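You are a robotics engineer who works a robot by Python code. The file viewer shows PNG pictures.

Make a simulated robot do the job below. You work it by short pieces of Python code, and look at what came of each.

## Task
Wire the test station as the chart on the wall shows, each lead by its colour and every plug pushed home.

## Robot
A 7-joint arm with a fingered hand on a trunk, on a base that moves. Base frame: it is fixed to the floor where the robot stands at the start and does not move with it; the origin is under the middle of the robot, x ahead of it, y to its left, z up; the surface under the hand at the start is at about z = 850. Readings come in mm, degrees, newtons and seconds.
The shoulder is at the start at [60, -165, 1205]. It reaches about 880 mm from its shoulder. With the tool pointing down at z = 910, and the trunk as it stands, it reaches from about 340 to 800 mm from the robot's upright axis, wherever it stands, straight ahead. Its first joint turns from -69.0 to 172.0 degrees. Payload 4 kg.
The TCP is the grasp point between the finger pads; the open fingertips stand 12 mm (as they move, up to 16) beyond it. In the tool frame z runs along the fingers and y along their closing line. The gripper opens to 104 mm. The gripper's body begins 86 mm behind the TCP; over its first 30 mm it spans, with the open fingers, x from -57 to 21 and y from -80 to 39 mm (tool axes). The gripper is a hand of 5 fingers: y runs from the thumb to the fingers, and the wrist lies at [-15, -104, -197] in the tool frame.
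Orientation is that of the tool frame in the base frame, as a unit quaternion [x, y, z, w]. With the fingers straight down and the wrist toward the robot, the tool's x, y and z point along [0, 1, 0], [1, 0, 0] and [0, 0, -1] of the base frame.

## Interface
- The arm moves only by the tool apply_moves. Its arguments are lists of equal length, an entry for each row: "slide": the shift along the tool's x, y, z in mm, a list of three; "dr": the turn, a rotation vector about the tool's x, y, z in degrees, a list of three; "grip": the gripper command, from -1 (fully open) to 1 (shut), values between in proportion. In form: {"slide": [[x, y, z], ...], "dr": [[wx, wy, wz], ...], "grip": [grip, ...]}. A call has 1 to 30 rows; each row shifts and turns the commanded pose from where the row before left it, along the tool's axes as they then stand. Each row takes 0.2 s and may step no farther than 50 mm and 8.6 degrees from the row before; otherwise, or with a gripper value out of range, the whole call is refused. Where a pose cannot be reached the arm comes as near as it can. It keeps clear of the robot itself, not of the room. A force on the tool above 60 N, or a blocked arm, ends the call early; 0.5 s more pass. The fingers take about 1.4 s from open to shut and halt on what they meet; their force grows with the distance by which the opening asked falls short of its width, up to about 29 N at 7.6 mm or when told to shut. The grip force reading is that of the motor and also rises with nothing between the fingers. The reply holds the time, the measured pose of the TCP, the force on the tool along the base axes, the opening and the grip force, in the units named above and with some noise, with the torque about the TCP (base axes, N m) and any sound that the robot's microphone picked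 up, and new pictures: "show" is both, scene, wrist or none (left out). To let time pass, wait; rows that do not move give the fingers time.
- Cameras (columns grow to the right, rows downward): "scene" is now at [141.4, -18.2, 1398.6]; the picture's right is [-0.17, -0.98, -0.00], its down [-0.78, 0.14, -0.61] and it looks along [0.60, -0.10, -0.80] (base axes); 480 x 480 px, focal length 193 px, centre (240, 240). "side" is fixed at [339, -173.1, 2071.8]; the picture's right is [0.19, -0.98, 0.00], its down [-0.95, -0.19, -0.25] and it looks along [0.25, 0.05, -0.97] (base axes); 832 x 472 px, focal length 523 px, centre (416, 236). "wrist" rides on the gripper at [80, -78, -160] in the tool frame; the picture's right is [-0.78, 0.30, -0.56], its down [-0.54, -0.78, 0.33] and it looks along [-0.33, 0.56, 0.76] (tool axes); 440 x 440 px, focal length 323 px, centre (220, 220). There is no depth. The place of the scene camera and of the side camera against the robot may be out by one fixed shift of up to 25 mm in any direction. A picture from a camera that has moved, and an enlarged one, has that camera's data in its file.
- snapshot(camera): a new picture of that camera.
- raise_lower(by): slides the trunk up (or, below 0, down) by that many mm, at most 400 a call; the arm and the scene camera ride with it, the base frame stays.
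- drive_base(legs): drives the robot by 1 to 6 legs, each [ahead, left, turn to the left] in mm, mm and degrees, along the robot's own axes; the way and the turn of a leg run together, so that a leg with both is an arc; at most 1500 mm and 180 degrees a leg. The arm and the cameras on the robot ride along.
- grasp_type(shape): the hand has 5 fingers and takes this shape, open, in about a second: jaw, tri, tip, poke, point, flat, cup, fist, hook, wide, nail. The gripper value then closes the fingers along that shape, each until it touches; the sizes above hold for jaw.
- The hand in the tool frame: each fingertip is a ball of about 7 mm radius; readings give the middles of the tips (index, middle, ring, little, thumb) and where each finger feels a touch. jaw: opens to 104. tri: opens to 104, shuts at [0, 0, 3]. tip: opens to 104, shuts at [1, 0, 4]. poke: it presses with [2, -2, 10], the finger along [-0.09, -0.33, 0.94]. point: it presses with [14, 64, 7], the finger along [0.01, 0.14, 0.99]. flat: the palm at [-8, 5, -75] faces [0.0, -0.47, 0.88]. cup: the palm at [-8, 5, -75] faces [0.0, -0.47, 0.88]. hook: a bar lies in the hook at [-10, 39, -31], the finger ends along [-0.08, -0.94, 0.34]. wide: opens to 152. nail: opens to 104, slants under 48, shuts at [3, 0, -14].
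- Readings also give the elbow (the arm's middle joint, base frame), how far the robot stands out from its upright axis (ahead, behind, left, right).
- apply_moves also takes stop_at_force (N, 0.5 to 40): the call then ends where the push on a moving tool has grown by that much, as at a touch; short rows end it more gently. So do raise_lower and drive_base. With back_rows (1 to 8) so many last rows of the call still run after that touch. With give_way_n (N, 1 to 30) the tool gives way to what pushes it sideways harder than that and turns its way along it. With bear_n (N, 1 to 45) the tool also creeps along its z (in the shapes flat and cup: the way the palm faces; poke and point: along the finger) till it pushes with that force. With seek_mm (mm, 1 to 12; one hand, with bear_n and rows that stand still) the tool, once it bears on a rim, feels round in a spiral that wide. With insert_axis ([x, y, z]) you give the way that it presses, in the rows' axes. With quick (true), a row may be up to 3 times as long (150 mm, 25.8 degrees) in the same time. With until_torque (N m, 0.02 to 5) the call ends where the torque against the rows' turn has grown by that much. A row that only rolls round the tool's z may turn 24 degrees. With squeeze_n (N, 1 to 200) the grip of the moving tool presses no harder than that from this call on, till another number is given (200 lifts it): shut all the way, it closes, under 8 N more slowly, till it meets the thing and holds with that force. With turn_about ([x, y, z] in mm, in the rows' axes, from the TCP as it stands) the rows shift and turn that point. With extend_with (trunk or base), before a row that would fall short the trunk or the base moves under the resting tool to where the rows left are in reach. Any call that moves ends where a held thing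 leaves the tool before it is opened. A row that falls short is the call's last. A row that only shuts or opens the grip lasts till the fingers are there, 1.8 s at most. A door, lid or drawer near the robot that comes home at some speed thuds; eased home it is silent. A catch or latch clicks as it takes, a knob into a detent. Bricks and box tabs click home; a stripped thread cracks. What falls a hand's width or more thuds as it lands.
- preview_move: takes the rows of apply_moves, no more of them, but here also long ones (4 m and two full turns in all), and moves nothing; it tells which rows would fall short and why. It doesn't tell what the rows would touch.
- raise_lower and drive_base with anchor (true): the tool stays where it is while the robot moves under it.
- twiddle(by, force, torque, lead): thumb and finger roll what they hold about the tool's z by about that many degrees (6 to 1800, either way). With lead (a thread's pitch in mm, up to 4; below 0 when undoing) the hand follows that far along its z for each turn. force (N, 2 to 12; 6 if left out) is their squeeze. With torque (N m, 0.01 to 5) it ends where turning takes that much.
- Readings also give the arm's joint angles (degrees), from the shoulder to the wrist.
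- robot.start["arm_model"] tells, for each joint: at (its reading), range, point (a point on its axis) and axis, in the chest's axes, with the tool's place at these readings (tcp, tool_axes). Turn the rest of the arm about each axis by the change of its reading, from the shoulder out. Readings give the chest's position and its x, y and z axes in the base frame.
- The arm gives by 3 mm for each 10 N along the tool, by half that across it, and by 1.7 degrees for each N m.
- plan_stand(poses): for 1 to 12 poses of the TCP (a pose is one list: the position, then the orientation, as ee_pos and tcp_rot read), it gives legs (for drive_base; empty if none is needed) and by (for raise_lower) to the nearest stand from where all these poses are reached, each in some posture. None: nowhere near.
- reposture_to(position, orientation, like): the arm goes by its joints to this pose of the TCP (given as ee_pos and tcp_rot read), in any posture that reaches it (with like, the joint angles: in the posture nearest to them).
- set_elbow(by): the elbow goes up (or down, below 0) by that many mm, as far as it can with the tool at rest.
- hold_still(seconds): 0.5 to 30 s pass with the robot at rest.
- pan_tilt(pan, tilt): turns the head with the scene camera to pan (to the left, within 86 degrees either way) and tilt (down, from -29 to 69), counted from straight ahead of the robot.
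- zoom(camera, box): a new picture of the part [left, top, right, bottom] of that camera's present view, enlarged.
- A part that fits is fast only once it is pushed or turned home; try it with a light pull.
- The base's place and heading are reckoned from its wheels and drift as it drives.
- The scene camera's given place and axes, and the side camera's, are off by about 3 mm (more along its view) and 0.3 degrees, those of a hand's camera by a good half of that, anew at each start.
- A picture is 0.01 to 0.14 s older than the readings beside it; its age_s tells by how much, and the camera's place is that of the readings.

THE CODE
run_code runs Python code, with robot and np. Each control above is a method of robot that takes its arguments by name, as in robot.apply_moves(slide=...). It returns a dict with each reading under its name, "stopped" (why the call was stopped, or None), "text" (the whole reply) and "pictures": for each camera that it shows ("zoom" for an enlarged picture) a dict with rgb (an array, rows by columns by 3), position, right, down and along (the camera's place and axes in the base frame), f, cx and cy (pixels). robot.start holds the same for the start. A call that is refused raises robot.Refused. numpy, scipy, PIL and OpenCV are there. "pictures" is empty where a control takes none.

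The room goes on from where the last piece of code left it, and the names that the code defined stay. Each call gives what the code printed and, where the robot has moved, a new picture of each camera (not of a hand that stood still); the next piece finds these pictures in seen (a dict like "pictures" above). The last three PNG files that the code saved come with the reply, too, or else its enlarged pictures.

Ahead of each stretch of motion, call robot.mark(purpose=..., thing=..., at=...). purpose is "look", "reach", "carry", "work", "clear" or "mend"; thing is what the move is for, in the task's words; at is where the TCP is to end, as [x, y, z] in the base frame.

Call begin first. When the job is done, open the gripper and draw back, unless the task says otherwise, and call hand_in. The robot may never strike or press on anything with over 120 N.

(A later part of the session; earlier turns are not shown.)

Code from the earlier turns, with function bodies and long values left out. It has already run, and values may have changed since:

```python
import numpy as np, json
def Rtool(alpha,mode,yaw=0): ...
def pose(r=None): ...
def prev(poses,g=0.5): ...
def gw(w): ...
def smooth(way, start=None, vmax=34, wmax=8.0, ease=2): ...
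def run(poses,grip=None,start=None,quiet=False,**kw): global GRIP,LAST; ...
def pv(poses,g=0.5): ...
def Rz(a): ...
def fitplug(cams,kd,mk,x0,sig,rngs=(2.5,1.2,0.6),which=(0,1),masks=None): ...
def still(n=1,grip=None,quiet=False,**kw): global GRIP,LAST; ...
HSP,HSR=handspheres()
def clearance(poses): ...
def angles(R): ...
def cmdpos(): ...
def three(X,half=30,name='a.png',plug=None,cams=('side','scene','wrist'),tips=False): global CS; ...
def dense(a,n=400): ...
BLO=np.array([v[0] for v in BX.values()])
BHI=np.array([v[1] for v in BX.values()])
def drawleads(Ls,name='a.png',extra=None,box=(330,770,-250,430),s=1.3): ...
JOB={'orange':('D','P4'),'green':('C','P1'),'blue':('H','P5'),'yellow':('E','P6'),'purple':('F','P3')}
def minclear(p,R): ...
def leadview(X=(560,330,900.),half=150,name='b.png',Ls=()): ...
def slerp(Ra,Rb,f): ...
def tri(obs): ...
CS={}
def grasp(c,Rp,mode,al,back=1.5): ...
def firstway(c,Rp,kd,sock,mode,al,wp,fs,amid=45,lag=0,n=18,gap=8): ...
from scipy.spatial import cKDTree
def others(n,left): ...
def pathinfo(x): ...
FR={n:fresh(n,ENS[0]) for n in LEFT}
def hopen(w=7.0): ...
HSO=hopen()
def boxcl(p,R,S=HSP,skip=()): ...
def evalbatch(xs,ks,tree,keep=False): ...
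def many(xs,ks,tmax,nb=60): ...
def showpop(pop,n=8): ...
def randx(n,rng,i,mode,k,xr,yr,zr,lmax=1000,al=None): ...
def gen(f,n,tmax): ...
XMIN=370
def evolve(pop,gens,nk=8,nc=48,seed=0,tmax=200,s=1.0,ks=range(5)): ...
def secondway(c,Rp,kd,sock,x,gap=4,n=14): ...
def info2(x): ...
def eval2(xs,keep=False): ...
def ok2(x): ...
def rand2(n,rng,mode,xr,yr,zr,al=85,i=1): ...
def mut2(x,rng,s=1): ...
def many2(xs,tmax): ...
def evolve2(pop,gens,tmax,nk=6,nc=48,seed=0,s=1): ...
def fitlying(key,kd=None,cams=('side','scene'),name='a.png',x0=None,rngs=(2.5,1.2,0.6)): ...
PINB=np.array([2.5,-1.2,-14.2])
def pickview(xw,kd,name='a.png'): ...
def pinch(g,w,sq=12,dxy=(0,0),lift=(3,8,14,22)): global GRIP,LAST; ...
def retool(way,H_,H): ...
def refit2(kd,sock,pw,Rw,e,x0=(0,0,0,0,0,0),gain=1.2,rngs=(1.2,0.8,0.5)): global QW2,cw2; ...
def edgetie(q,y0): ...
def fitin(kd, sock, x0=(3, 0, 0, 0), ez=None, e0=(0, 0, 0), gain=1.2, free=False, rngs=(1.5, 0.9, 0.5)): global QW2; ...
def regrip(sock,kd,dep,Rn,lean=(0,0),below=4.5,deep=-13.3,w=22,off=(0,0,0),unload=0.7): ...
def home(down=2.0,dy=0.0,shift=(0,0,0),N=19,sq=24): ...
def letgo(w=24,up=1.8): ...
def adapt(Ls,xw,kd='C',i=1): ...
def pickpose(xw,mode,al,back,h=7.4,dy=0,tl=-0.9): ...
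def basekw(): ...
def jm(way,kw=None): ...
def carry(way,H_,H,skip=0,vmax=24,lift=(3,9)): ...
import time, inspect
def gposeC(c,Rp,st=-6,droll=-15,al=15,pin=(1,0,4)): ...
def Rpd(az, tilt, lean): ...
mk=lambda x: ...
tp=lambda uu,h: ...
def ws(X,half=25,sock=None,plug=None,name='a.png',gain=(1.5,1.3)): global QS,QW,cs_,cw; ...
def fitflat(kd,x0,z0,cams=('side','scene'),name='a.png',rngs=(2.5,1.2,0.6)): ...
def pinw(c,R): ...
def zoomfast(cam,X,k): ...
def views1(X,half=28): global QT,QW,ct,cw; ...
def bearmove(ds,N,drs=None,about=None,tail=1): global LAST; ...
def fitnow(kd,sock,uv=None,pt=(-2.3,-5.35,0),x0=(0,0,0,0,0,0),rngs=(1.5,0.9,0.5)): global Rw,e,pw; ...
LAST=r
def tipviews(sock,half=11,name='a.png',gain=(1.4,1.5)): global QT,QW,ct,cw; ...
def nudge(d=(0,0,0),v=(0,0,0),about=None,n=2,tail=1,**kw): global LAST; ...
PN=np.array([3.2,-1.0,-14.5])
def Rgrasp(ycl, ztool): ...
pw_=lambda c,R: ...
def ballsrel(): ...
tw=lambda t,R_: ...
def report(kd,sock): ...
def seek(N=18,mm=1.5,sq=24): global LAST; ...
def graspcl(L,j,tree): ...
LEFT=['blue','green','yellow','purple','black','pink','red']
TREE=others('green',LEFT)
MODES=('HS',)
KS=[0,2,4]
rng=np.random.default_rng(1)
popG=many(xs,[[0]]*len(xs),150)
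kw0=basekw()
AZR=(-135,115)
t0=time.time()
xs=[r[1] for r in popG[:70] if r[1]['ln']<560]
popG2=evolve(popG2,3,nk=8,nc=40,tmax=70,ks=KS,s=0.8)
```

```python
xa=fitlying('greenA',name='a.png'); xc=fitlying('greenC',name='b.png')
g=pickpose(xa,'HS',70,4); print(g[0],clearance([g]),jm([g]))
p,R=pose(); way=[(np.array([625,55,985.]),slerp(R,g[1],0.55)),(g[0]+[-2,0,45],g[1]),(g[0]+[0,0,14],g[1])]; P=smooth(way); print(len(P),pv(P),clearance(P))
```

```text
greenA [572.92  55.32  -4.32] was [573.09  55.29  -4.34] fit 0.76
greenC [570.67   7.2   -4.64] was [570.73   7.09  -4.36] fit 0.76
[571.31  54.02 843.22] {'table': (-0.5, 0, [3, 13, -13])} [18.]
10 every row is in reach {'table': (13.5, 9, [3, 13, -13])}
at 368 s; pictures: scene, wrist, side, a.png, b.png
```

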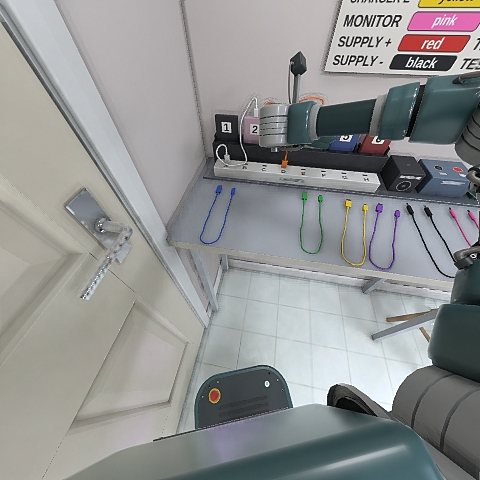

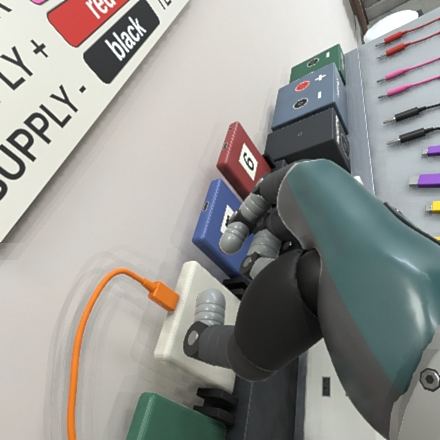

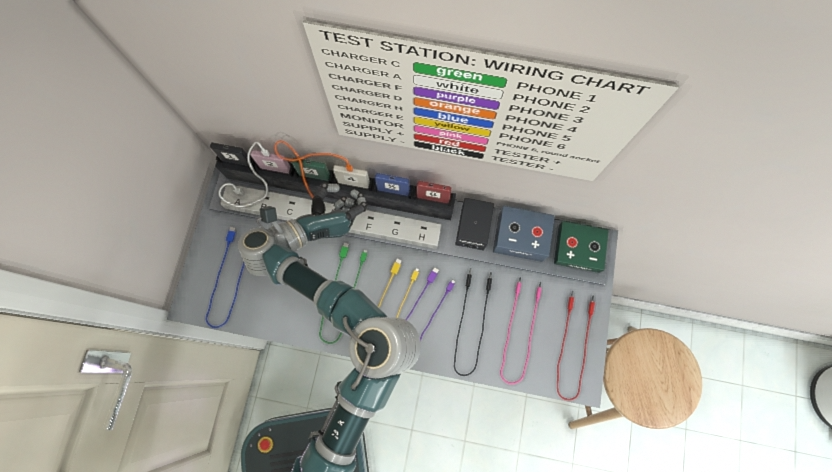

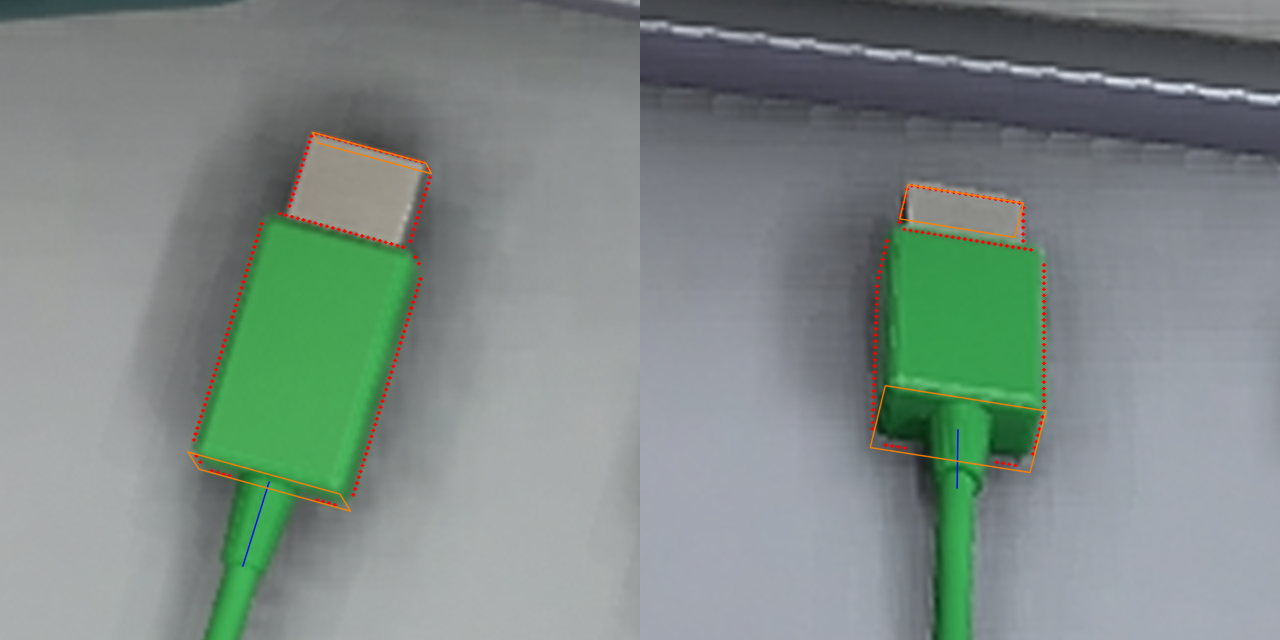

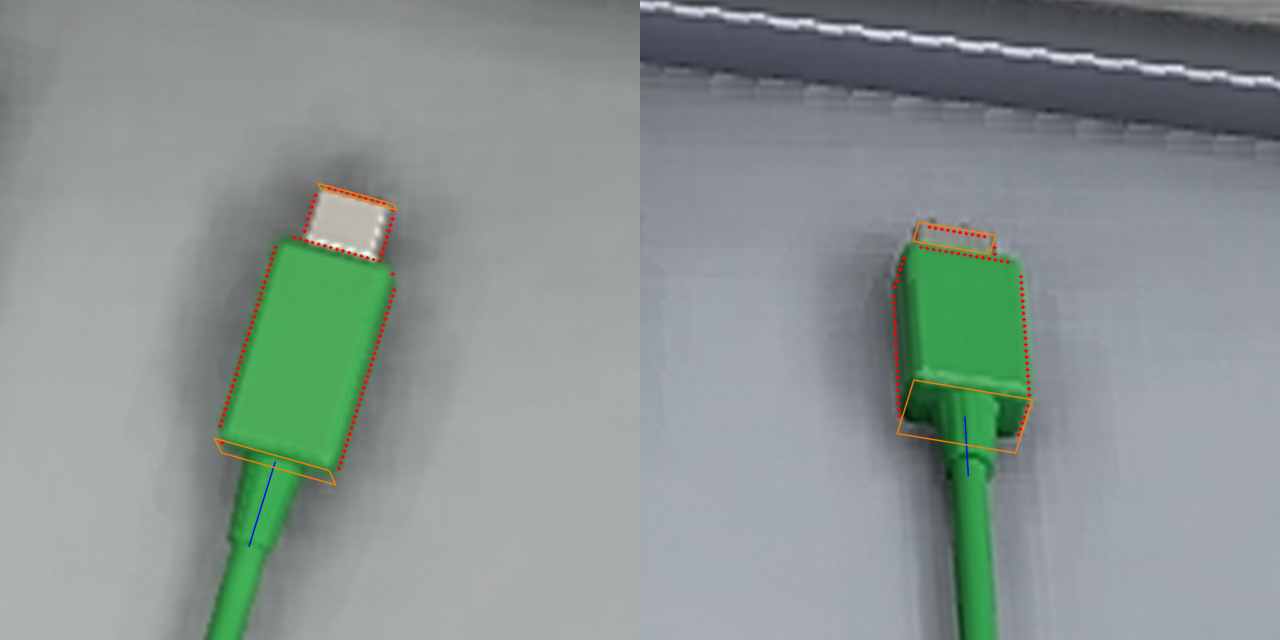

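```python
g=pickpose(xa,'HS',70,5)
robot.mark(purpose='reach',thing='green lead, big plug',at=g[0].round().tolist())
r=run(P[:-1]+[(g[0]+[0,0,14],g[1])],grip=gw(25))
p0,R0=pinch(g,25,sq=10,lift=None); T=np.array(LAST['fingertips']); print('balls',[p0+R0@T[i] for i in (0,4)],LAST.get('touch'))
if not LAST['stopped'] and LAST['gripper_width']>10:
    pc=cmdpos(); ua=Rz(xa[2])[:,0]; pinw_=p0+R0@(T[0]+T[4])/2; cA=np.r_[xa[:2],854]; vv=Rz(xa[2])[:,1]; cA=cA+vv*((pinw_-cA)@vv); H=(R0.T@(cA-p0),R0.T@Rz(xa[2])); print(H[0],cA)
    d=np.r_[xc[:2]-cA[:2],0]+ua*2; base=np.r_[pc[:2]*0.5+p0[:2]*0.5,p0[2]]
    robot.mark(purpose='carry',thing='green lead, big plug (rest it on the small plug for a deeper grip)',at=(p0+d+[0,0,5]).round().tolist())
    r=run([(pc+[0,0,5],R0),(base+d*0.1+[0,0,12],R0),(base+d*0.45+[0,0,14],R0),(base+d*0.82+[0,0,13.5],R0),(base+d+[0,0,12],R0),(base+d+[0,0,10],R0)],start=(pc,R0))
    r=run([(base+d+[0,0,h],R0) for h in (8.5,7.5,6.5,5.5,4.5)],start=(base+d+[0,0,10],R0),stop_at_force=1.5)
    p,R=pose(); print(p-p0); pw,Rw=np.r_[(p+R@H[0])[:2],861],R@H[1]
    three(pw,half=32,plug=('A',pw,Rw),tips=True,cams=('scene','wrist'))
```

```text
t 370.0 p [570.9, 54.3, 856.1] F [-1.3, 0.0, 0.3] T [-0.01, -0.02, 0.0] w 25.1 ff 0.1 q [106, 40, -118, 94, -106, 105, -8] el [370, -108, 1134]
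   > joints allow a turn about the tool's z of: [200.0, -140.0]
   tips [1.6, 20.3, -13.0] [1.9, -19.8, -14.8]
   err [ 0.58  0.21 -1.12] [ 0.02 -0.09  0.06]
t 371.8 p [570.5, 54.8, 842.7] F [-0.2, 0.1, -0.3] T [0.03, -0.01, 0.02] w 25.2 ff 0.0 q [105, 40, -120, 94, -105, 103, -7] el [374, -106, 1134]
   > joints allow a turn about the tool's z of: [200.0, -140.0]
   > stopped in row 7: the force on the tool changed by as much as was asked; the commanded pose now lies on the row's line, as far along as the tool got
   tips [1.6, 20.3, -13.0] [1.7, -21.2, -14.5]
   err [0.18 0.71 1.98] [ 0.13 -0.09  0.08]
t 373.3 p [569.9, 54.3, 842.4] F [0.2, 0.8, 2.4] T [0.03, -0.01, -0.02] w 13.2 ff 8.8 q [105, 40, -120, 94, -105, 103, -7] el [371, -110, 1133]
   > mean force: [0.17, 0.6, 1.94]
   > touch: [[0.9, 7.2, -10.3], -, -, -, [1.3, -10.2, -11.9]]
   > joints allow a turn about the tool's z of: [200.0, -140.0]
   tips [3.6, 11.8, -14.4] [2.8, -15.0, -15.9]
balls [array([567.42,  42.84, 857.31]), array([568.28,  69.67, 858.11])] [[0.9, 7.2, -10.3], None, None, None, [1.3, -10.2, -11.9]]
[ 6.74 -1.67 -9.91] [572.96  55.87 854.  ]
t 374.8 p [571.0, 4.7, 854.6] F [0.5, 0.4, -0.3] T [-0.01, -0.02, 0.02] w 11.5 ff 4.3 q [108, 47, -121, 98, -108, 103, -11] el [354, -151, 1135]
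   > touch: [[2.1, 6.9, -12.6], -, -, -, [3.2, -9.2, -14.3]]
   > joints allow a turn about the tool's z of: [210.0, -140.0]
   tips [4.2, 11.6, -13.2] [3.2, -14.6, -15.2]
   err [ 1.23 -0.49  2.2 ] [-0.02  0.    0.11]
t 376.4 p [569.5, 5.1, 850.1] F [0.0, -1.1, 1.2] T [0.01, -0.02, -0.02] w 11.6 ff 4.8 q [108, 47, -121, 98, -108, 103, -10] el [357, -151, 1135]
   > touch: [[0.8, 6.9, -11.5], -, -, -, [1.5, -9.6, -13.8]]
   > joints allow a turn about the tool's z of: [210.0, -140.0]
   > stopped in row 5: the force on the tool changed by as much as was asked; the commanded pose now lies on the row's line, as far along as the tool got
   tips [3.3, 13.1, -13.1] [2.6, -14.2, -15.4]
   err [-0.27 -0.09  3.2 ] [0. 0. 0.]
[ -0.4 -49.2   7.7]
at 376 s; pictures: scene, wrist, side, a.png
```

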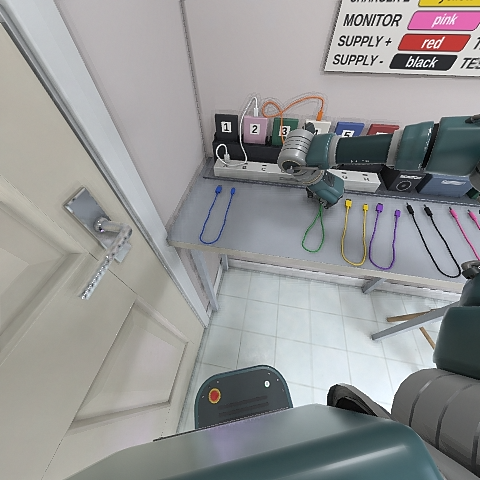

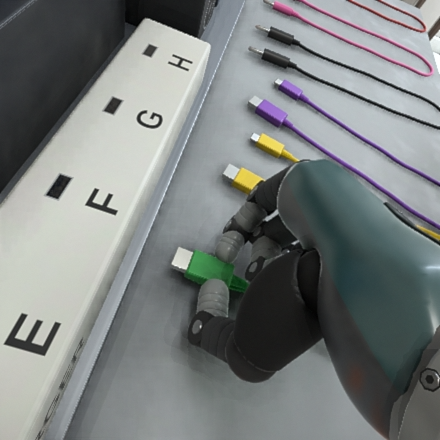

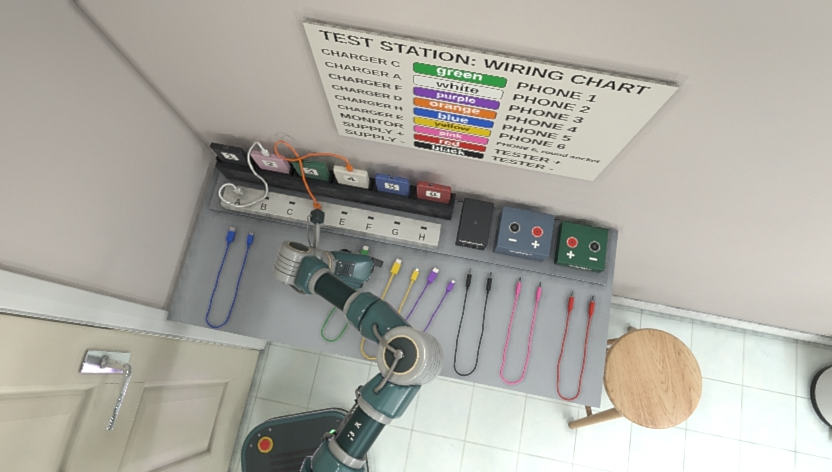

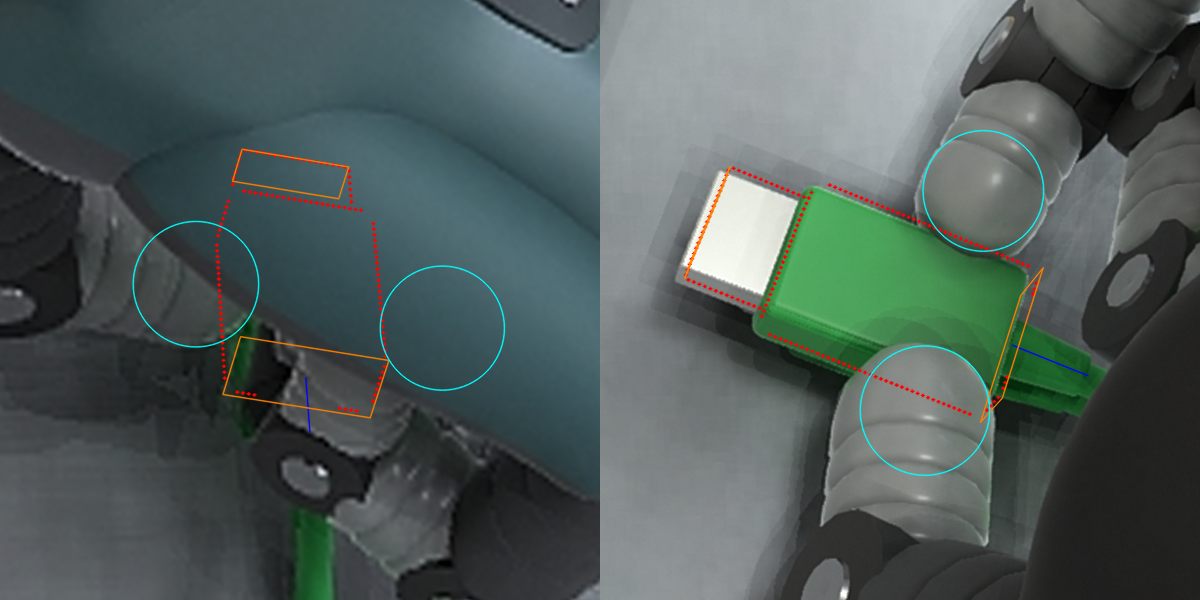

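```python
def deepen(zmid,w,sq=14,dxy=(0,0)):
    p,R=pose(); pc=cmdpos(); T=np.array(LAST['fingertips']); zb=(p+R@PN)[2]; dz=zmid-zb; print('sink',dz,'cmd-meas',pc-p)
    r=still(1,grip=gw(w),quiet=True); p1=pose()[0]; st=np.r_[pc[:2],pc[2]]; tg=np.r_[pc[:2]+np.array(dxy),p[2]+dz-0.4]
    r=run([(st+(tg-st)*f,R) for f in (0.6,1,1)],start=(st,R),quiet=True); p,R=pose(); print('balls at',(p+R@PN),LAST['ft_force'],LAST.get('touch'))
    ez=zmid-(p+R@PN)[2]
    if abs(ez)>1.0: r=nudge([0,0,ez*0.8],n=1,tail=1); p,R=pose(); print('balls at',(p+R@PN))
    r=still(1,grip=1,squeeze_n=sq); return r
r=deepen(861.2,18.5)
p,R=pose(); three(pw,half=32,plug=('A',pw,Rw),tips=True,cams=('side','wrist'))
```

```text
sink -3.6036494708266673 cmd-meas [ 0.43  0.87 -0.3 ]
balls at [568.73   5.83 860.  ] [-0.1, -0.1, -0.4] None
t 379.0 p [570.5, 4.5, 845.5] F [0.3, 0.6, -0.8] T [-0.02, 0.02, 0.0] w 18.3 ff 0.1 q [107, 47, -121, 98, -108, 102, -10] el [355, -150, 1133]
   > joints allow a turn about the tool's z of: [210.0, -140.0]
   tips [3.2, 16.8, -12.9] [2.5, -18.3, -15.8]
balls at [568.63   5.83 860.2 ]
t 380.1 p [570.5, 4.5, 845.6] F [-1.1, 0.4, 0.4] T [0.0, 0.0, -0.02] w 11.8 ff 14.4 q [107, 47, -121, 98, -108, 102, -10] el [355, -150, 1133]
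   > mean force: [0.1, 0.11, 0.08]
   > touch: [[3.6, 7.6, -14.0], -, -, -, [1.8, -8.3, -16.0]]
   > joints allow a turn about the tool's z of: [210.0, -140.0]
   tips [3.8, 11.9, -14.0] [3.8, -13.7, -15.8]
at 380 s; pictures: scene, wrist, side, a.png
```

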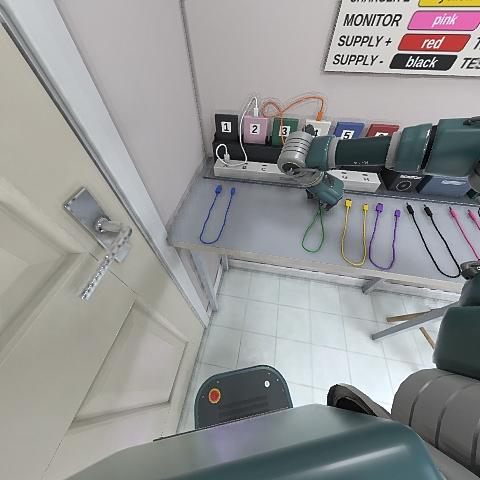

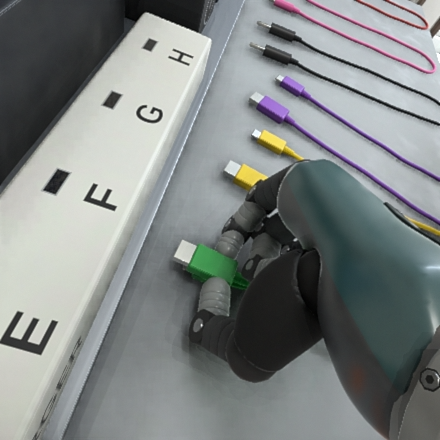

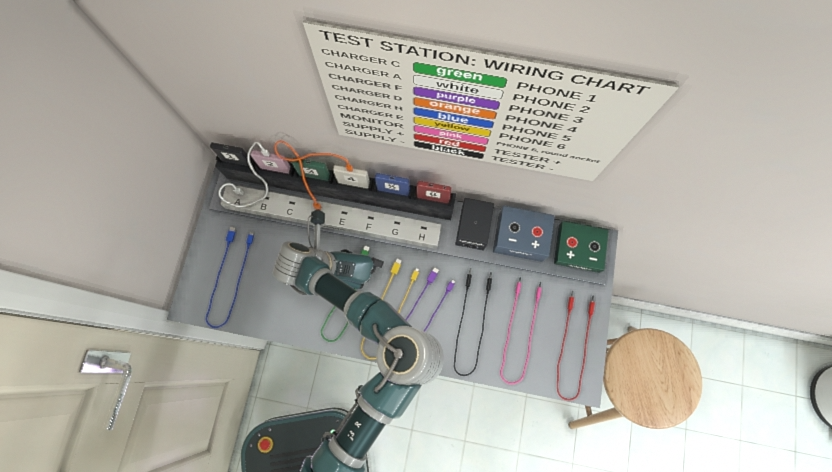

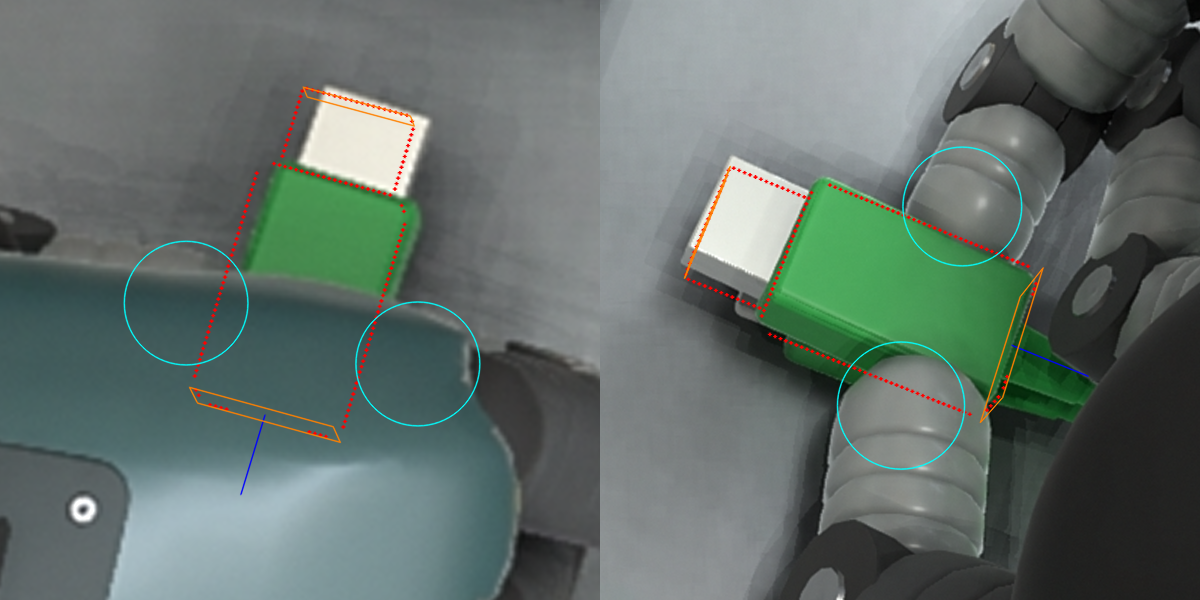

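```python
mk=lambda x:(np.array([x[0],x[1],861.0]),Rz(x[2]))
x,fr,Qs=fitplug([CS['side'][0]],'A',mk,np.array([pw[0]-0.3,pw[1]-1.6,-5.]),np.array([2,2,4.]),masks=lambda q,uv,X:X[:,0]>pw[0]+5,rngs=(1.0,0.6)); print(x,fr)
pw,Rw=mk(x); p,R=pose(); H=(R.T@(pw-p),R.T@Rw); print(H[0],ballsrel())
cs={}; leadview(X=(690,190,970.),half=150)
```

```text
[572.93   5.41  -6.92] 0.9101123595505618
[  7.5   -0.91 -13.67] [[ -3.05 -12.96  -0.8 ]
 [ -4.73  12.61   0.57]]
at 380 s; pictures: b.png
```

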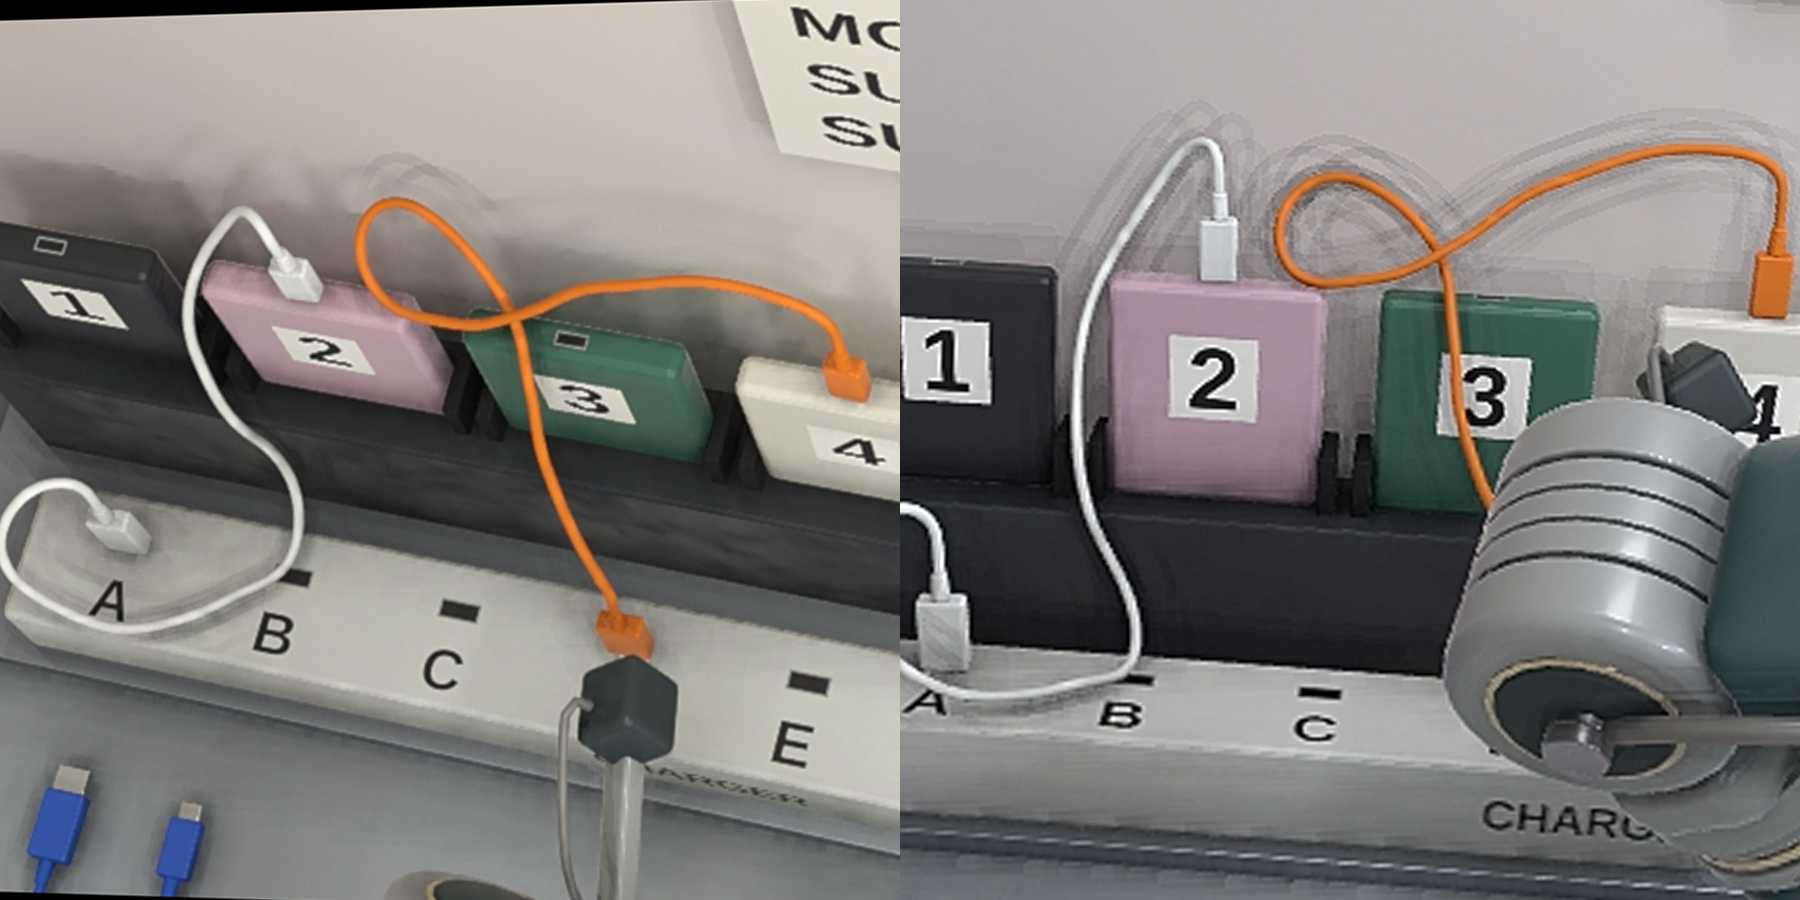

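```python
qa,qb=cs['sideq'],cs['sceneq']
OR3=np.array([[657,131,895],[657,131,925],[660,133,945],tri([(qa,(543,460)),(qb,(572,455))])[0],tri([(qa,(521,335)),(qb,(548,290))])[0],tri([(qa,(395,203)),(qb,(440,178))])[0],tri([(qa,(361,250)),(qb,(378,230))])[0],tri([(qa,(430,320)),(qb,(440,285))])[0],tri([(qa,(580,292)),(qb,(640,188))])[0],tri([(qa,(760,296)),(qb,(800,150))])[0],[719,54,1065],[719,54,1016]]); print(OR3.round())
WH3=np.array([[657,320.6,895],[657,320.6,935],tri([(qa,(60,483)),(qb,(5,510))])[0],[640,345,915],tri([(qa,(140,628)),(qb,(90,695))])[0],tri([(qa,(295,540)),(qb,(235,640))])[0],tri([(qa,(232,420)),(qb,(190,510))])[0],tri([(qa,(190,300)),(qb,(185,320))])[0],tri([(qa,(240,212)),(qb,(305,142))])[0],[719,238.5,1050],[719,238.5,1016]]); print(WH3.round())
OBS={'orange':dense(OR3,150),'white':dense(WH3,150)}
def leadcl(P,w=2.0):
    S=hopen(w); o={}
    for k,Q in OBS.items():
        t=cKDTree(Q); d=np.array([t.query(S@R.T+p)[0]-HSR-3 for p,R in P]); i,j=np.unravel_index(d.argmin(),d.shape); o[k]=(round(d[i,j]),int(i),S[j].round().astype(int).tolist())
    return o
xs=[]
for wp,f,am,lg in (([640,45,1040],0.9,58,0.6),([625,40,1040],0.85,55,0.5),([630,60,1060],0.9,55,0.7),([650,30,1040],0.95,58,0.4),([610,40,1030],0.85,50,0.3),([620,20,1020],0.9,50,0.3),([640,80,1070],0.85,55,0.7),([600,60,1050],0.85,45,0.5)):
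    x=dict(n='green',i=0,sock='C',mode='HS',al=70,amid=am,lag=lg,wp=np.array([[573,8,880.],wp,[640,165,1000]]),fs=np.array([0,f,1.0])); x['ln']=pathinfo(x)[0]; xs.append(x)
res=many(xs,[KS]*len(xs),60,nb=12); showpop(res,8)
for c_,x,I in res:
    g_,H_,way,seat=firstway(pw,Rw,'A','C','HS',70,x['wp'][1:],x['fs'][1:],x['amid'],x['lag'],gap=5); WY=retool(way,H_,H); print(x['wp'][1],leadcl(WY),clearance(WY),jm(WY).min())
```

```text
[[ 657.  131.  895.]
 [ 657.  131.  925.]
 [ 660.  133.  945.]
 [ 691.  153.  973.]
 [ 716.  161. 1019.]
 [ 742.  203. 1049.]
 [ 731.  219. 1031.]
 [ 717.  196. 1017.]
 [ 720.  135. 1056.]
 [ 725.   80. 1069.]
 [ 719.   54. 1065.]
 [ 719.   54. 1016.]]
[[ 657.  321.  895.]
 [ 657.  321.  935.]
 [ 657.  331.  952.]
 [ 640.  345.  915.]
 [ 624.  300.  907.]
 [ 668.  258.  904.]
 [ 696.  279.  938.]
 [ 715.  283. 1000.]
 [ 724.  247. 1063.]
 [ 719.  238. 1050.]
 [ 719.  238. 1016.]]
10.6 0 HS ln 459 [[573, 8, 880], [640, 80, 1070], [640, 165, 1000]] [0.   0.85 1.  ] 55 0.7
       [559, 0, 854] [-101, -1, -180] hov 62 piv 0 My 13 hit 0 sx 21 Uz 897 Mx 0.1 t 31 ('HS', 8, -5, 13, 55, 0)
       [570, -3, 857] [-109, -2, 111] hov 86 piv 0 My 14 hit 0 sx 20 Uz 903 Mx 0.5 t 29 None
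       [554, -6, 855] [-106, 1, -159] hov 0 piv 0 My 12 hit 0 sx 18 Uz 901 Mx 0.9 t 49 ('HS', 8, -3, 13, 52, 0)
12.2 0 HS ln 453 [[573, 8, 880], [650, 30, 1040], [640, 165, 1000]] [0.   0.95 1.  ] 58 0.4
       [588, -10, 856] [-104, -8, 15] hov 62 piv 0 My 12 hit 0 sx 22 Uz 898 Mx 0.8 t 109 None
       [580, 3, 856] [-105, 1, 86] hov 66 piv 0 My 12 hit 0 sx 21 Uz 884 Mx 0.6 t 111 None
       [559, -9, 855] [-103, 1, -159] hov 0 piv 0 My 11 hit 0 sx 18 Uz 901 Mx 0.9 t 134 ('HS', 8, -6, 13, 48, 0)
13.6 0 HS ln 437 [[573, 8, 880], [625, 40, 1040], [640, 165, 1000]] [0.   0.85 1.  ] 55 0.5
       [570, -5, 857] [-107, 5, 63] hov 63 piv 0 My 12 hit 0 sx 21 Uz 875 Mx 0.1 t 76 None
       [573, -2, 856] [-106, 1, 88] hov 86 piv 0 My 12 hit 0 sx 20 Uz 864 Mx 0.4 t 42 None
       [557, -7, 857] [-113, 4, 86] hov 83 piv 0 My 11 hit 0 sx 17 Uz 874 Mx 0.5 t 124 None
13.7 0 HS ln 428 [[573, 8, 880], [620, 20, 1020], [640, 165, 1000]] [0.  0.9 1. ] 50 0.3
       [566, -8, 857] [-109, 5, 69] hov 68 piv 0 My 10 hit 0 sx 22 Uz 875 Mx 0.2 t 138 None
       [566, -6, 856] [-107, 1, 85] hov 84 piv 0 My 10 hit 0 sx 21 Uz 874 Mx 0.7 t 139 None
       [558, -8, 857] [-111, 4, 86] hov 83 piv 0 My 10 hit 0 sx 18 Uz 874 Mx 0.5 t 141 None
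13.8 0 HS ln 437 [[573, 8, 880], [640, 45, 1040], [640, 165, 1000]] [0.  0.9 1. ] 58 0.6
       [580, -11, 857] [-107, -5, 26] hov 66 piv 0 My 12 hit 0 sx 22 Uz 899 Mx 0.6 t 34 ('HS', 8, -27, 8, 53, 0)
       [577, 2, 856] [-106, 2, 85] hov 80 piv 0 My 12 hit 0 sx 21 Uz 884 Mx 0.5 t 31 None
       [561, -9, 857] [-110, 4, 87] hov 84 piv 0 My 11 hit 0 sx 18 Uz 874 Mx 0.3 t 106 None
13.9 0 HS ln 424 [[573, 8, 880], [610, 40, 1030], [640, 165, 1000]] [0.   0.85 1.  ] 50 0.3
       [564, -8, 857] [-110, 4, 76] hov 74 piv 0 My 11 hit 0 sx 21 Uz 874 Mx 0.4 t 131 None
       [565, -3, 856] [-108, 1, 87] hov 86 piv 0 My 11 hit 0 sx 20 Uz 864 Mx 0.5 t 130 None
       [556, -7, 857] [-112, 4, 86] hov 84 piv 0 My 10 hit 0 sx 18 Uz 874 Mx 0.4 t 133 None
13.9 0 HS ln 439 [[573, 8, 880], [600, 60, 1050], [640, 165, 1000]] [0.   0.85 1.  ] 45 0.5
       [571, -5, 857] [-108, 3, 78] hov 76 piv 0 My 11 hit 0 sx 21 Uz 874 Mx 0.4 t 129 None
       [570, -1, 856] [-107, 1, 87] hov 86 piv 0 My 10 hit 0 sx 21 Uz 864 Mx 0.5 t 123 None
       [556, -6, 857] [-113, 4, 85] hov 83 piv 0 My 9 hit 0 sx 18 Uz 874 Mx 0.5 t 131 None
14.6 0 HS ln 452 [[573, 8, 880], [630, 60, 1060], [640, 165, 1000]] [0.  0.9 1. ] 55 0.7
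       [580, -8, 858] [-109, -6, 65] hov 78 piv 0 My 12 hit 0 sx 22 Uz 902 Mx 0.1 t 31 None
       [578, -2, 856] [-109, -2, 90] hov 86 piv 0 My 12 hit 0 sx 21 Uz 905 Mx 0.0 t 30 None
       [561, -7, 856] [-107, 2, 93] hov 84 piv 0 My 11 hit 0 sx 18 Uz 864 Mx 0.4 t 118 None
[ 640.   80. 1070.] {'orange': (7, 15, [2, -41, -18]), 'white': (27, 16, [3, 39, -27])} {'charger': (22.7, 16, [3, 31, -16])} 14.0
[ 650.   30. 1040.] {'orange': (8, 18, [2, -41, -18]), 'white': (27, 19, [3, 39, -27])} {'charger': (22.7, 19, [3, 31, -16])} 14.0
[ 625.   40. 1040.] {'orange': (7, 16, [2, -41, -18]), 'white': (27, 17, [3, 39, -27])} {'charger': (22.7, 17, [3, 31, -16])} 15.0
[ 620.   20. 1020.] {'orange': (7, 18, [2, -41, -18]), 'white': (27, 19, [3, 39, -27])} {'charger': (22.7, 19, [3, 31, -16])} 15.0
[ 640.   45. 1040.] {'orange': (7, 17, [2, -41, -18]), 'white': (27, 18, [3, 39, -27])} {'charger': (22.7, 18, [3, 31, -16])} 14.0
[ 610.   40. 1030.] {'orange': (7, 16, [2, -41, -18]), 'white': (27, 17, [3, 39, -27])} {'charger': (22.7, 17, [3, 31, -16])} 15.0
[ 600.   60. 1050.] {'orange': (7, 16, [2, -41, -18]), 'white': (27, 17, [3, 39, -27])} {'charger': (22.7, 17, [3, 31, -16])} 14.0
[ 630.   60. 1060.] {'orange': (7, 16, [2, -41, -18]), 'white': (27, 17, [3, 39, -27])} {'charger': (22.7, 17, [3, 31, -16])} 15.0
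at 380 s; pictures: none, as the robot has not moved
```

```python
OBT=cKDTree(np.vstack(list(OBS.values()))); HS2=hopen(2.0); NPRE=1; PRE=np.array([[573,8,880.]])
def pathinfo(x):
    L=FR[x['n']]; c,Rp=L.plug(x['i']); g,H_,way,seat=firstway(c,Rp,L.k[x['i']],x['sock'],x['mode'],x['al'],x['wp'],x['fs'],x['amid'],x['lag'])
    C=np.array([p+R@H_[0] for p,R in way]); ln=np.linalg.norm(np.diff(C,axis=0),axis=1).sum(); cl=min(minclear(p,R) for p,R in way[1:])
    Hs=np.array([HS2@R.T+p for p,R in way[:-2]]); cl=min(cl,(OBT.query(Hs)[0]-HSR-3).min()-2,OBT.query(C[:-1])[0].min()-24)
    pcl=np.linalg.norm(np.maximum(0,np.maximum(BLO[None]-C[4:-2,None],C[4:-2,None]-BHI[None])),axis=2).min()
    return ln,cl,pcl
def randx(n,rng,i,mode,k,xr,yr,zr,lmax=1000,al=None):
    for tr_ in range(25):
        x=dict(n=n,i=i,sock=JOB[n][i],mode=mode,al=al or (70 if i==0 else 85),amid=rng.uniform(15,75),lag=rng.uniform(-0.9,0.9))
        x['wp']=np.vstack([PRE,np.c_[rng.uniform(*xr,k),rng.uniform(*yr,k),rng.uniform(*zr,k)]]); x['fs']=np.r_[np.zeros(len(PRE)),np.clip(np.sort(rng.uniform(0,1.4,k)),0,1)]
        ln,cl,pcl=pathinfo(x)
        if ln<lmax and cl>4 and pcl>22: x['ln']=ln; return x
    return None
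def mutate(x,rng,s=1.0,lmax=1000,zmax=1260):
    m=len(PRE)
    for k in range(12):
        y=dict(x); y['wp']=x['wp']+rng.normal(0,28*s,x['wp'].shape); y['fs']=np.clip(np.sort(x['fs']+rng.normal(0,0.1*s,len(x['fs']))),0,1); y['amid']=float(np.clip(x['amid']+rng.normal(0,8*s),10,80)); y['lag']=float(np.clip(x['lag']+rng.normal(0,0.2*s),-0.9,0.9))
        y['wp'][:,2]=np.minimum(y['wp'][:,2],zmax); y['wp'][:,0]=np.maximum(y['wp'][:,0],XMIN); y['wp'][:m]=PRE; y['fs'][:m]=0
        ln,cl,pcl=pathinfo(y)
        if ln<lmax and cl>4 and pcl>22: y['ln']=ln; return y
    return None
rng=np.random.default_rng(2); t0=time.time()
xs=gen(lambda s:randx('green',rng,0,'HS',1,(400,700),(-120,320),(880,1200),lmax=700),220,15)+gen(lambda s:randx('green',rng,0,'HS',2,(400,700),(-120,330),(880,1200),lmax=850),220,20)
popG=many(xs,[[0]]*len(xs),150); xs=[r[1] for r in popG[:60]]; popG2=many(xs,[KS]*len(xs),100); popG2=evolve(popG2,4,nk=10,nc=40,tmax=70,ks=KS,s=0.8); print(time.time()-t0); showpop(popG2,10)
```

```text
118.49094533920288
3.6 0 HS ln 509 [[573, 8, 880], [601, 124, 949], [677, 85, 1062]] [0.   0.44 0.68] 39 -0.6
       [544, 12, 854] [-102, 0, -179] hov 0 piv 0 My 8 hit 0 sx 24 Uz 897 Mx 0.5 t 32 ('HS', 8, 9, 14, 64, 0)
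       [550, 7, 854] [-103, 0, -180] hov 0 piv 0 My 8 hit 0 sx 23 Uz 897 Mx 0.3 t 32 ('HS', 8, 3, 14, 61, 0)
       [543, 2, 854] [-112, 0, -179] hov 0 piv 0 My 8 hit 0 sx 21 Uz 898 Mx 0.4 t 78 ('HS', 8, 4, 14, 58, 0)
3.6 0 HS ln 491 [[573, 8, 880], [589, 131, 994], [662, 87, 1053]] [0.   0.52 0.8 ] 46 -0.4
       [546, 11, 854] [-101, 0, -179] hov 0 piv 0 My 10 hit 0 sx 23 Uz 897 Mx 0.5 t 32 ('HS', 8, 7, 14, 63, 0)
       [549, 7, 854] [-103, 0, -180] hov 0 piv 0 My 9 hit 0 sx 23 Uz 897 Mx 0.3 t 31 ('HS', 8, 3, 14, 62, 0)
       [545, 1, 854] [-110, 0, -179] hov 0 piv 0 My 9 hit 0 sx 21 Uz 898 Mx 0.5 t 53 ('HS', 8, 3, 14, 60, 0)
3.7 0 HS ln 503 [[573, 8, 880], [606, 114, 949], [673, 103, 1076]] [0.   0.56 0.69] 57 0.2
       [547, 10, 854] [-102, 0, -179] hov 0 piv 0 My 19 hit 0 sx 24 Uz 897 Mx 0.5 t 28 ('HS', 8, 6, 14, 63, 0)
       [549, 7, 854] [-104, 0, -179] hov 0 piv 0 My 18 hit 0 sx 23 Uz 897 Mx 0.4 t 28 ('HS', 8, 3, 14, 62, 0)
       [545, 1, 854] [-111, 0, -179] hov 0 piv 0 My 17 hit 0 sx 21 Uz 898 Mx 0.4 t 44 ('HS', 8, 2, 14, 59, 0)
3.7 0 HS ln 529 [[573, 8, 880], [581, 118, 948], [685, 116, 1084]] [0.   0.59 0.76] 54 0.5
       [546, 12, 854] [-104, -1, -179] hov 0 piv 0 My 13 hit 0 sx 23 Uz 897 Mx 0.4 t 23 ('HS', 8, 5, 14, 66, 0)
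       [548, 7, 854] [-105, 0, -179] hov 0 piv 0 My 14 hit 0 sx 23 Uz 897 Mx 0.4 t 26 ('HS', 8, 3, 14, 63, 0)
       [543, 4, 854] [-114, 0, -179] hov 0 piv 0 My 12 hit 0 sx 21 Uz 898 Mx 0.3 t 44 ('HS', 0, 2, 13, 52, 0)
3.8 0 HS ln 493 [[573, 8, 880], [601, 108, 959], [655, 80, 1070]] [0.   0.36 0.71] 49 0.2
       [548, 8, 854] [-101, 0, -179] hov 0 piv 0 My 12 hit 0 sx 24 Uz 897 Mx 0.5 t 31 ('HS', 8, 6, 14, 61, 0)
       [551, 5, 854] [-103, 0, -179] hov 0 piv 0 My 13 hit 0 sx 24 Uz 897 Mx 0.4 t 30 ('HS', 8, 2, 14, 60, 0)
       [546, -1, 854] [-110, 0, -179] hov 0 piv 0 My 11 hit 0 sx 22 Uz 898 Mx 0.5 t 56 ('HS', 8, 2, 14, 57, 0)
3.8 0 HS ln 483 [[573, 8, 880], [628, 114, 970], [661, 105, 1075]] [0.   0.49 0.63] 52 -0.2
       [548, 10, 854] [-101, 0, -179] hov 0 piv 0 My 18 hit 0 sx 24 Uz 897 Mx 0.5 t 28 ('HS', 8, 6, 14, 63, 0)
       [552, 6, 854] [-103, 0, -179] hov 0 piv 0 My 15 hit 0 sx 23 Uz 897 Mx 0.4 t 30 ('HS', 8, 1, 14, 61, 0)
       [547, -1, 854] [-110, 0, -179] hov 0 piv 0 My 14 hit 0 sx 21 Uz 898 Mx 0.4 t 44 ('HS', 8, 1, 14, 58, 0)
3.9 0 HS ln 498 [[573, 8, 880], [590, 97, 997], [668, 105, 1085]] [0.   0.44 0.61] 52 -0.2
       [546, 6, 854] [-109, -1, -180] hov 0 piv 0 My 19 hit 0 sx 23 Uz 897 Mx 0.2 t 12 ('HS', 8, 2, 13, 64, 0)
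       [549, 4, 854] [-108, -1, -180] hov 0 piv 0 My 18 hit 0 sx 23 Uz 897 Mx 0.2 t 12 ('HS', 8, 0, 14, 62, 0)
       [543, 2, 854] [-117, -1, -180] hov 0 piv 0 My 18 hit 0 sx 22 Uz 899 Mx 0.1 t 55 ('HS', 0, 1, 12, 49, 0)
3.9 0 HS ln 532 [[573, 8, 880], [613, 112, 971], [675, 64, 1078]] [0.   0.34 0.57] 41 -0.4
       [547, 9, 854] [-101, 0, -179] hov 0 piv 0 My 12 hit 0 sx 24 Uz 897 Mx 0.5 t 30 ('HS', 8, 7, 14, 62, 0)
       [552, 5, 854] [-102, 0, -179] hov 0 piv 0 My 12 hit 0 sx 23 Uz 897 Mx 0.4 t 31 ('HS', 8, 1, 14, 59, 0)
       [547, -3, 854] [-109, 0, -179] hov 0 piv 0 My 10 hit 0 sx 21 Uz 898 Mx 0.4 t 53 ('HS', 8, 1, 14, 56, 0)
4.0 0 HS ln 468 [[573, 8, 880], [585, 74, 952], [666, 113, 1071]] [0.   0.57 0.7 ] 54 -0.3
       [549, 10, 854] [-102, 0, -179] hov 0 piv 0 My 13 hit 0 sx 22 Uz 897 Mx 0.5 t 28 ('HS', 8, 4, 14, 64, 0)
       [553, 6, 854] [-103, 0, -180] hov 0 piv 0 My 14 hit 0 sx 21 Uz 897 Mx 0.3 t 29 ('HS', 8, -1, 14, 62, 0)
       [548, -1, 854] [-110, 0, -179] hov 0 piv 0 My 11 hit 0 sx 19 Uz 898 Mx 0.4 t 40 ('HS', 8, 0, 14, 58, 0)
4.0 0 HS ln 545 [[573, 8, 880], [596, 125, 992], [657, 81, 1095]] [0.   0.44 0.68] 37 -0.1
       [548, 6, 854] [-106, -1, -179] hov 0 piv 0 My 11 hit 0 sx 22 Uz 897 Mx 0.3 t 16 ('HS', 8, 3, 14, 62, 0)
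       [550, 5, 854] [-103, 0, -179] hov 0 piv 0 My 11 hit 0 sx 22 Uz 897 Mx 0.4 t 30 ('HS', 8, 3, 14, 60, 0)
       [545, 0, 854] [-113, 0, -179] hov 0 piv 0 My 9 hit 0 sx 21 Uz 898 Mx 0.3 t 61 ('HS', 0, 0, 13, 50, 0)
at 380 s; pictures: none, as the robot has not moved
```

```python
XG=dict(n='green',i=0,sock='C',mode='HS',al=70,amid=48,lag=-0.2,wp=np.array([[573,8,880.],[597,118,970],[665,92,1068]]),fs=np.array([0,.47,.72])); XG['ln']=pathinfo(XG)[0]; print(pathinfo(XG))
out,b=evalbatch([XG],[range(5)],TREE,keep=True); showpop(out); LG=[b.get(j) for j in range(5)]; drawleads(LG,'b.png')
p,R=pose(); pc=cmdpos()
g_,H_,way,seat=firstway(pw,Rw,'A','C','HS',70,XG['wp'][1:],XG['fs'][1:],XG['amid'],XG['lag'],gap=5); WY=retool(way,H_,H)
P=[(pc+[0,0,h],R) for h in (3,9)]+smooth(WY,start=(pc+[0,0,9],R),vmax=26,wmax=8.0); print(len(P),leadcl(P),clearance(P[2:]),jm(P).min(),angles(P[-1][1])); rr=prev([P[i] for i in np.unique(np.linspace(0,len(P)-1,30).round().astype(int))],1); print(rr['text'][:900])
```

```text
(np.float64(489.78749386957094), np.float64(16.297087874591583), np.float64(42.93619496565565))
5.8 0 HS ln 490 [[573, 8, 880], [597, 118, 970], [665, 92, 1068]] [0.   0.47 0.72] 48 -0.2
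       [552, 8, 854] [-102, -1, -179] hov 13 piv 0 My 9 hit 0 sx 24 Uz 897 Mx 0.3 t 30 ('HS', 8, 1, 14, 62, 0)
       [559, 25, 854] [-101, -1, -177] hov 20 piv 0 My 10 hit 0 sx 25 Uz 897 Mx 0.5 t 31 ('HS', 8, -5, 13, 80, 0)
       [560, 8, 854] [-103, 0, -180] hov 63 piv 0 My 9 hit 0 sx 24 Uz 897 Mx 0.3 t 26 ('HS', 8, -7, 14, 65, 0)
       [558, 14, 854] [-104, -4, -180] hov 10 piv 0 My 10 hit 0 sx 26 Uz 897 Mx 0.0 t 32 ('HS', 8, -5, 11, 70, 0)
       [549, -2, 854] [-109, 0, -179] hov 0 piv 0 My 9 hit 0 sx 20 Uz 898 Mx 0.4 t 40 ('HS', 8, 0, 14, 57, 0)
30 {'orange': (6, 27, [2, -41, -18]), 'white': (27, 29, [3, 39, -27])} {'table': (21.1, 0, [3, 13, -13]), 'charger': (22.7, 27, [3, 31, -16])} 15.0 (np.float64(20.095292607697655), np.float64(-92.52654948029722), np.float64(-0.15987605858192624))
every row is in reach
fingertips at the last pose, as now bent (base frame): [[658.0, 209.0, 925.0], [627.0, 193.0, 950.0], [625.0, 191.0, 969.0], [623.0, 191.0, 981.0], [657.0, 183.0, 928.0]]
at 380 s; pictures: scene, wrist, side, b.png
```

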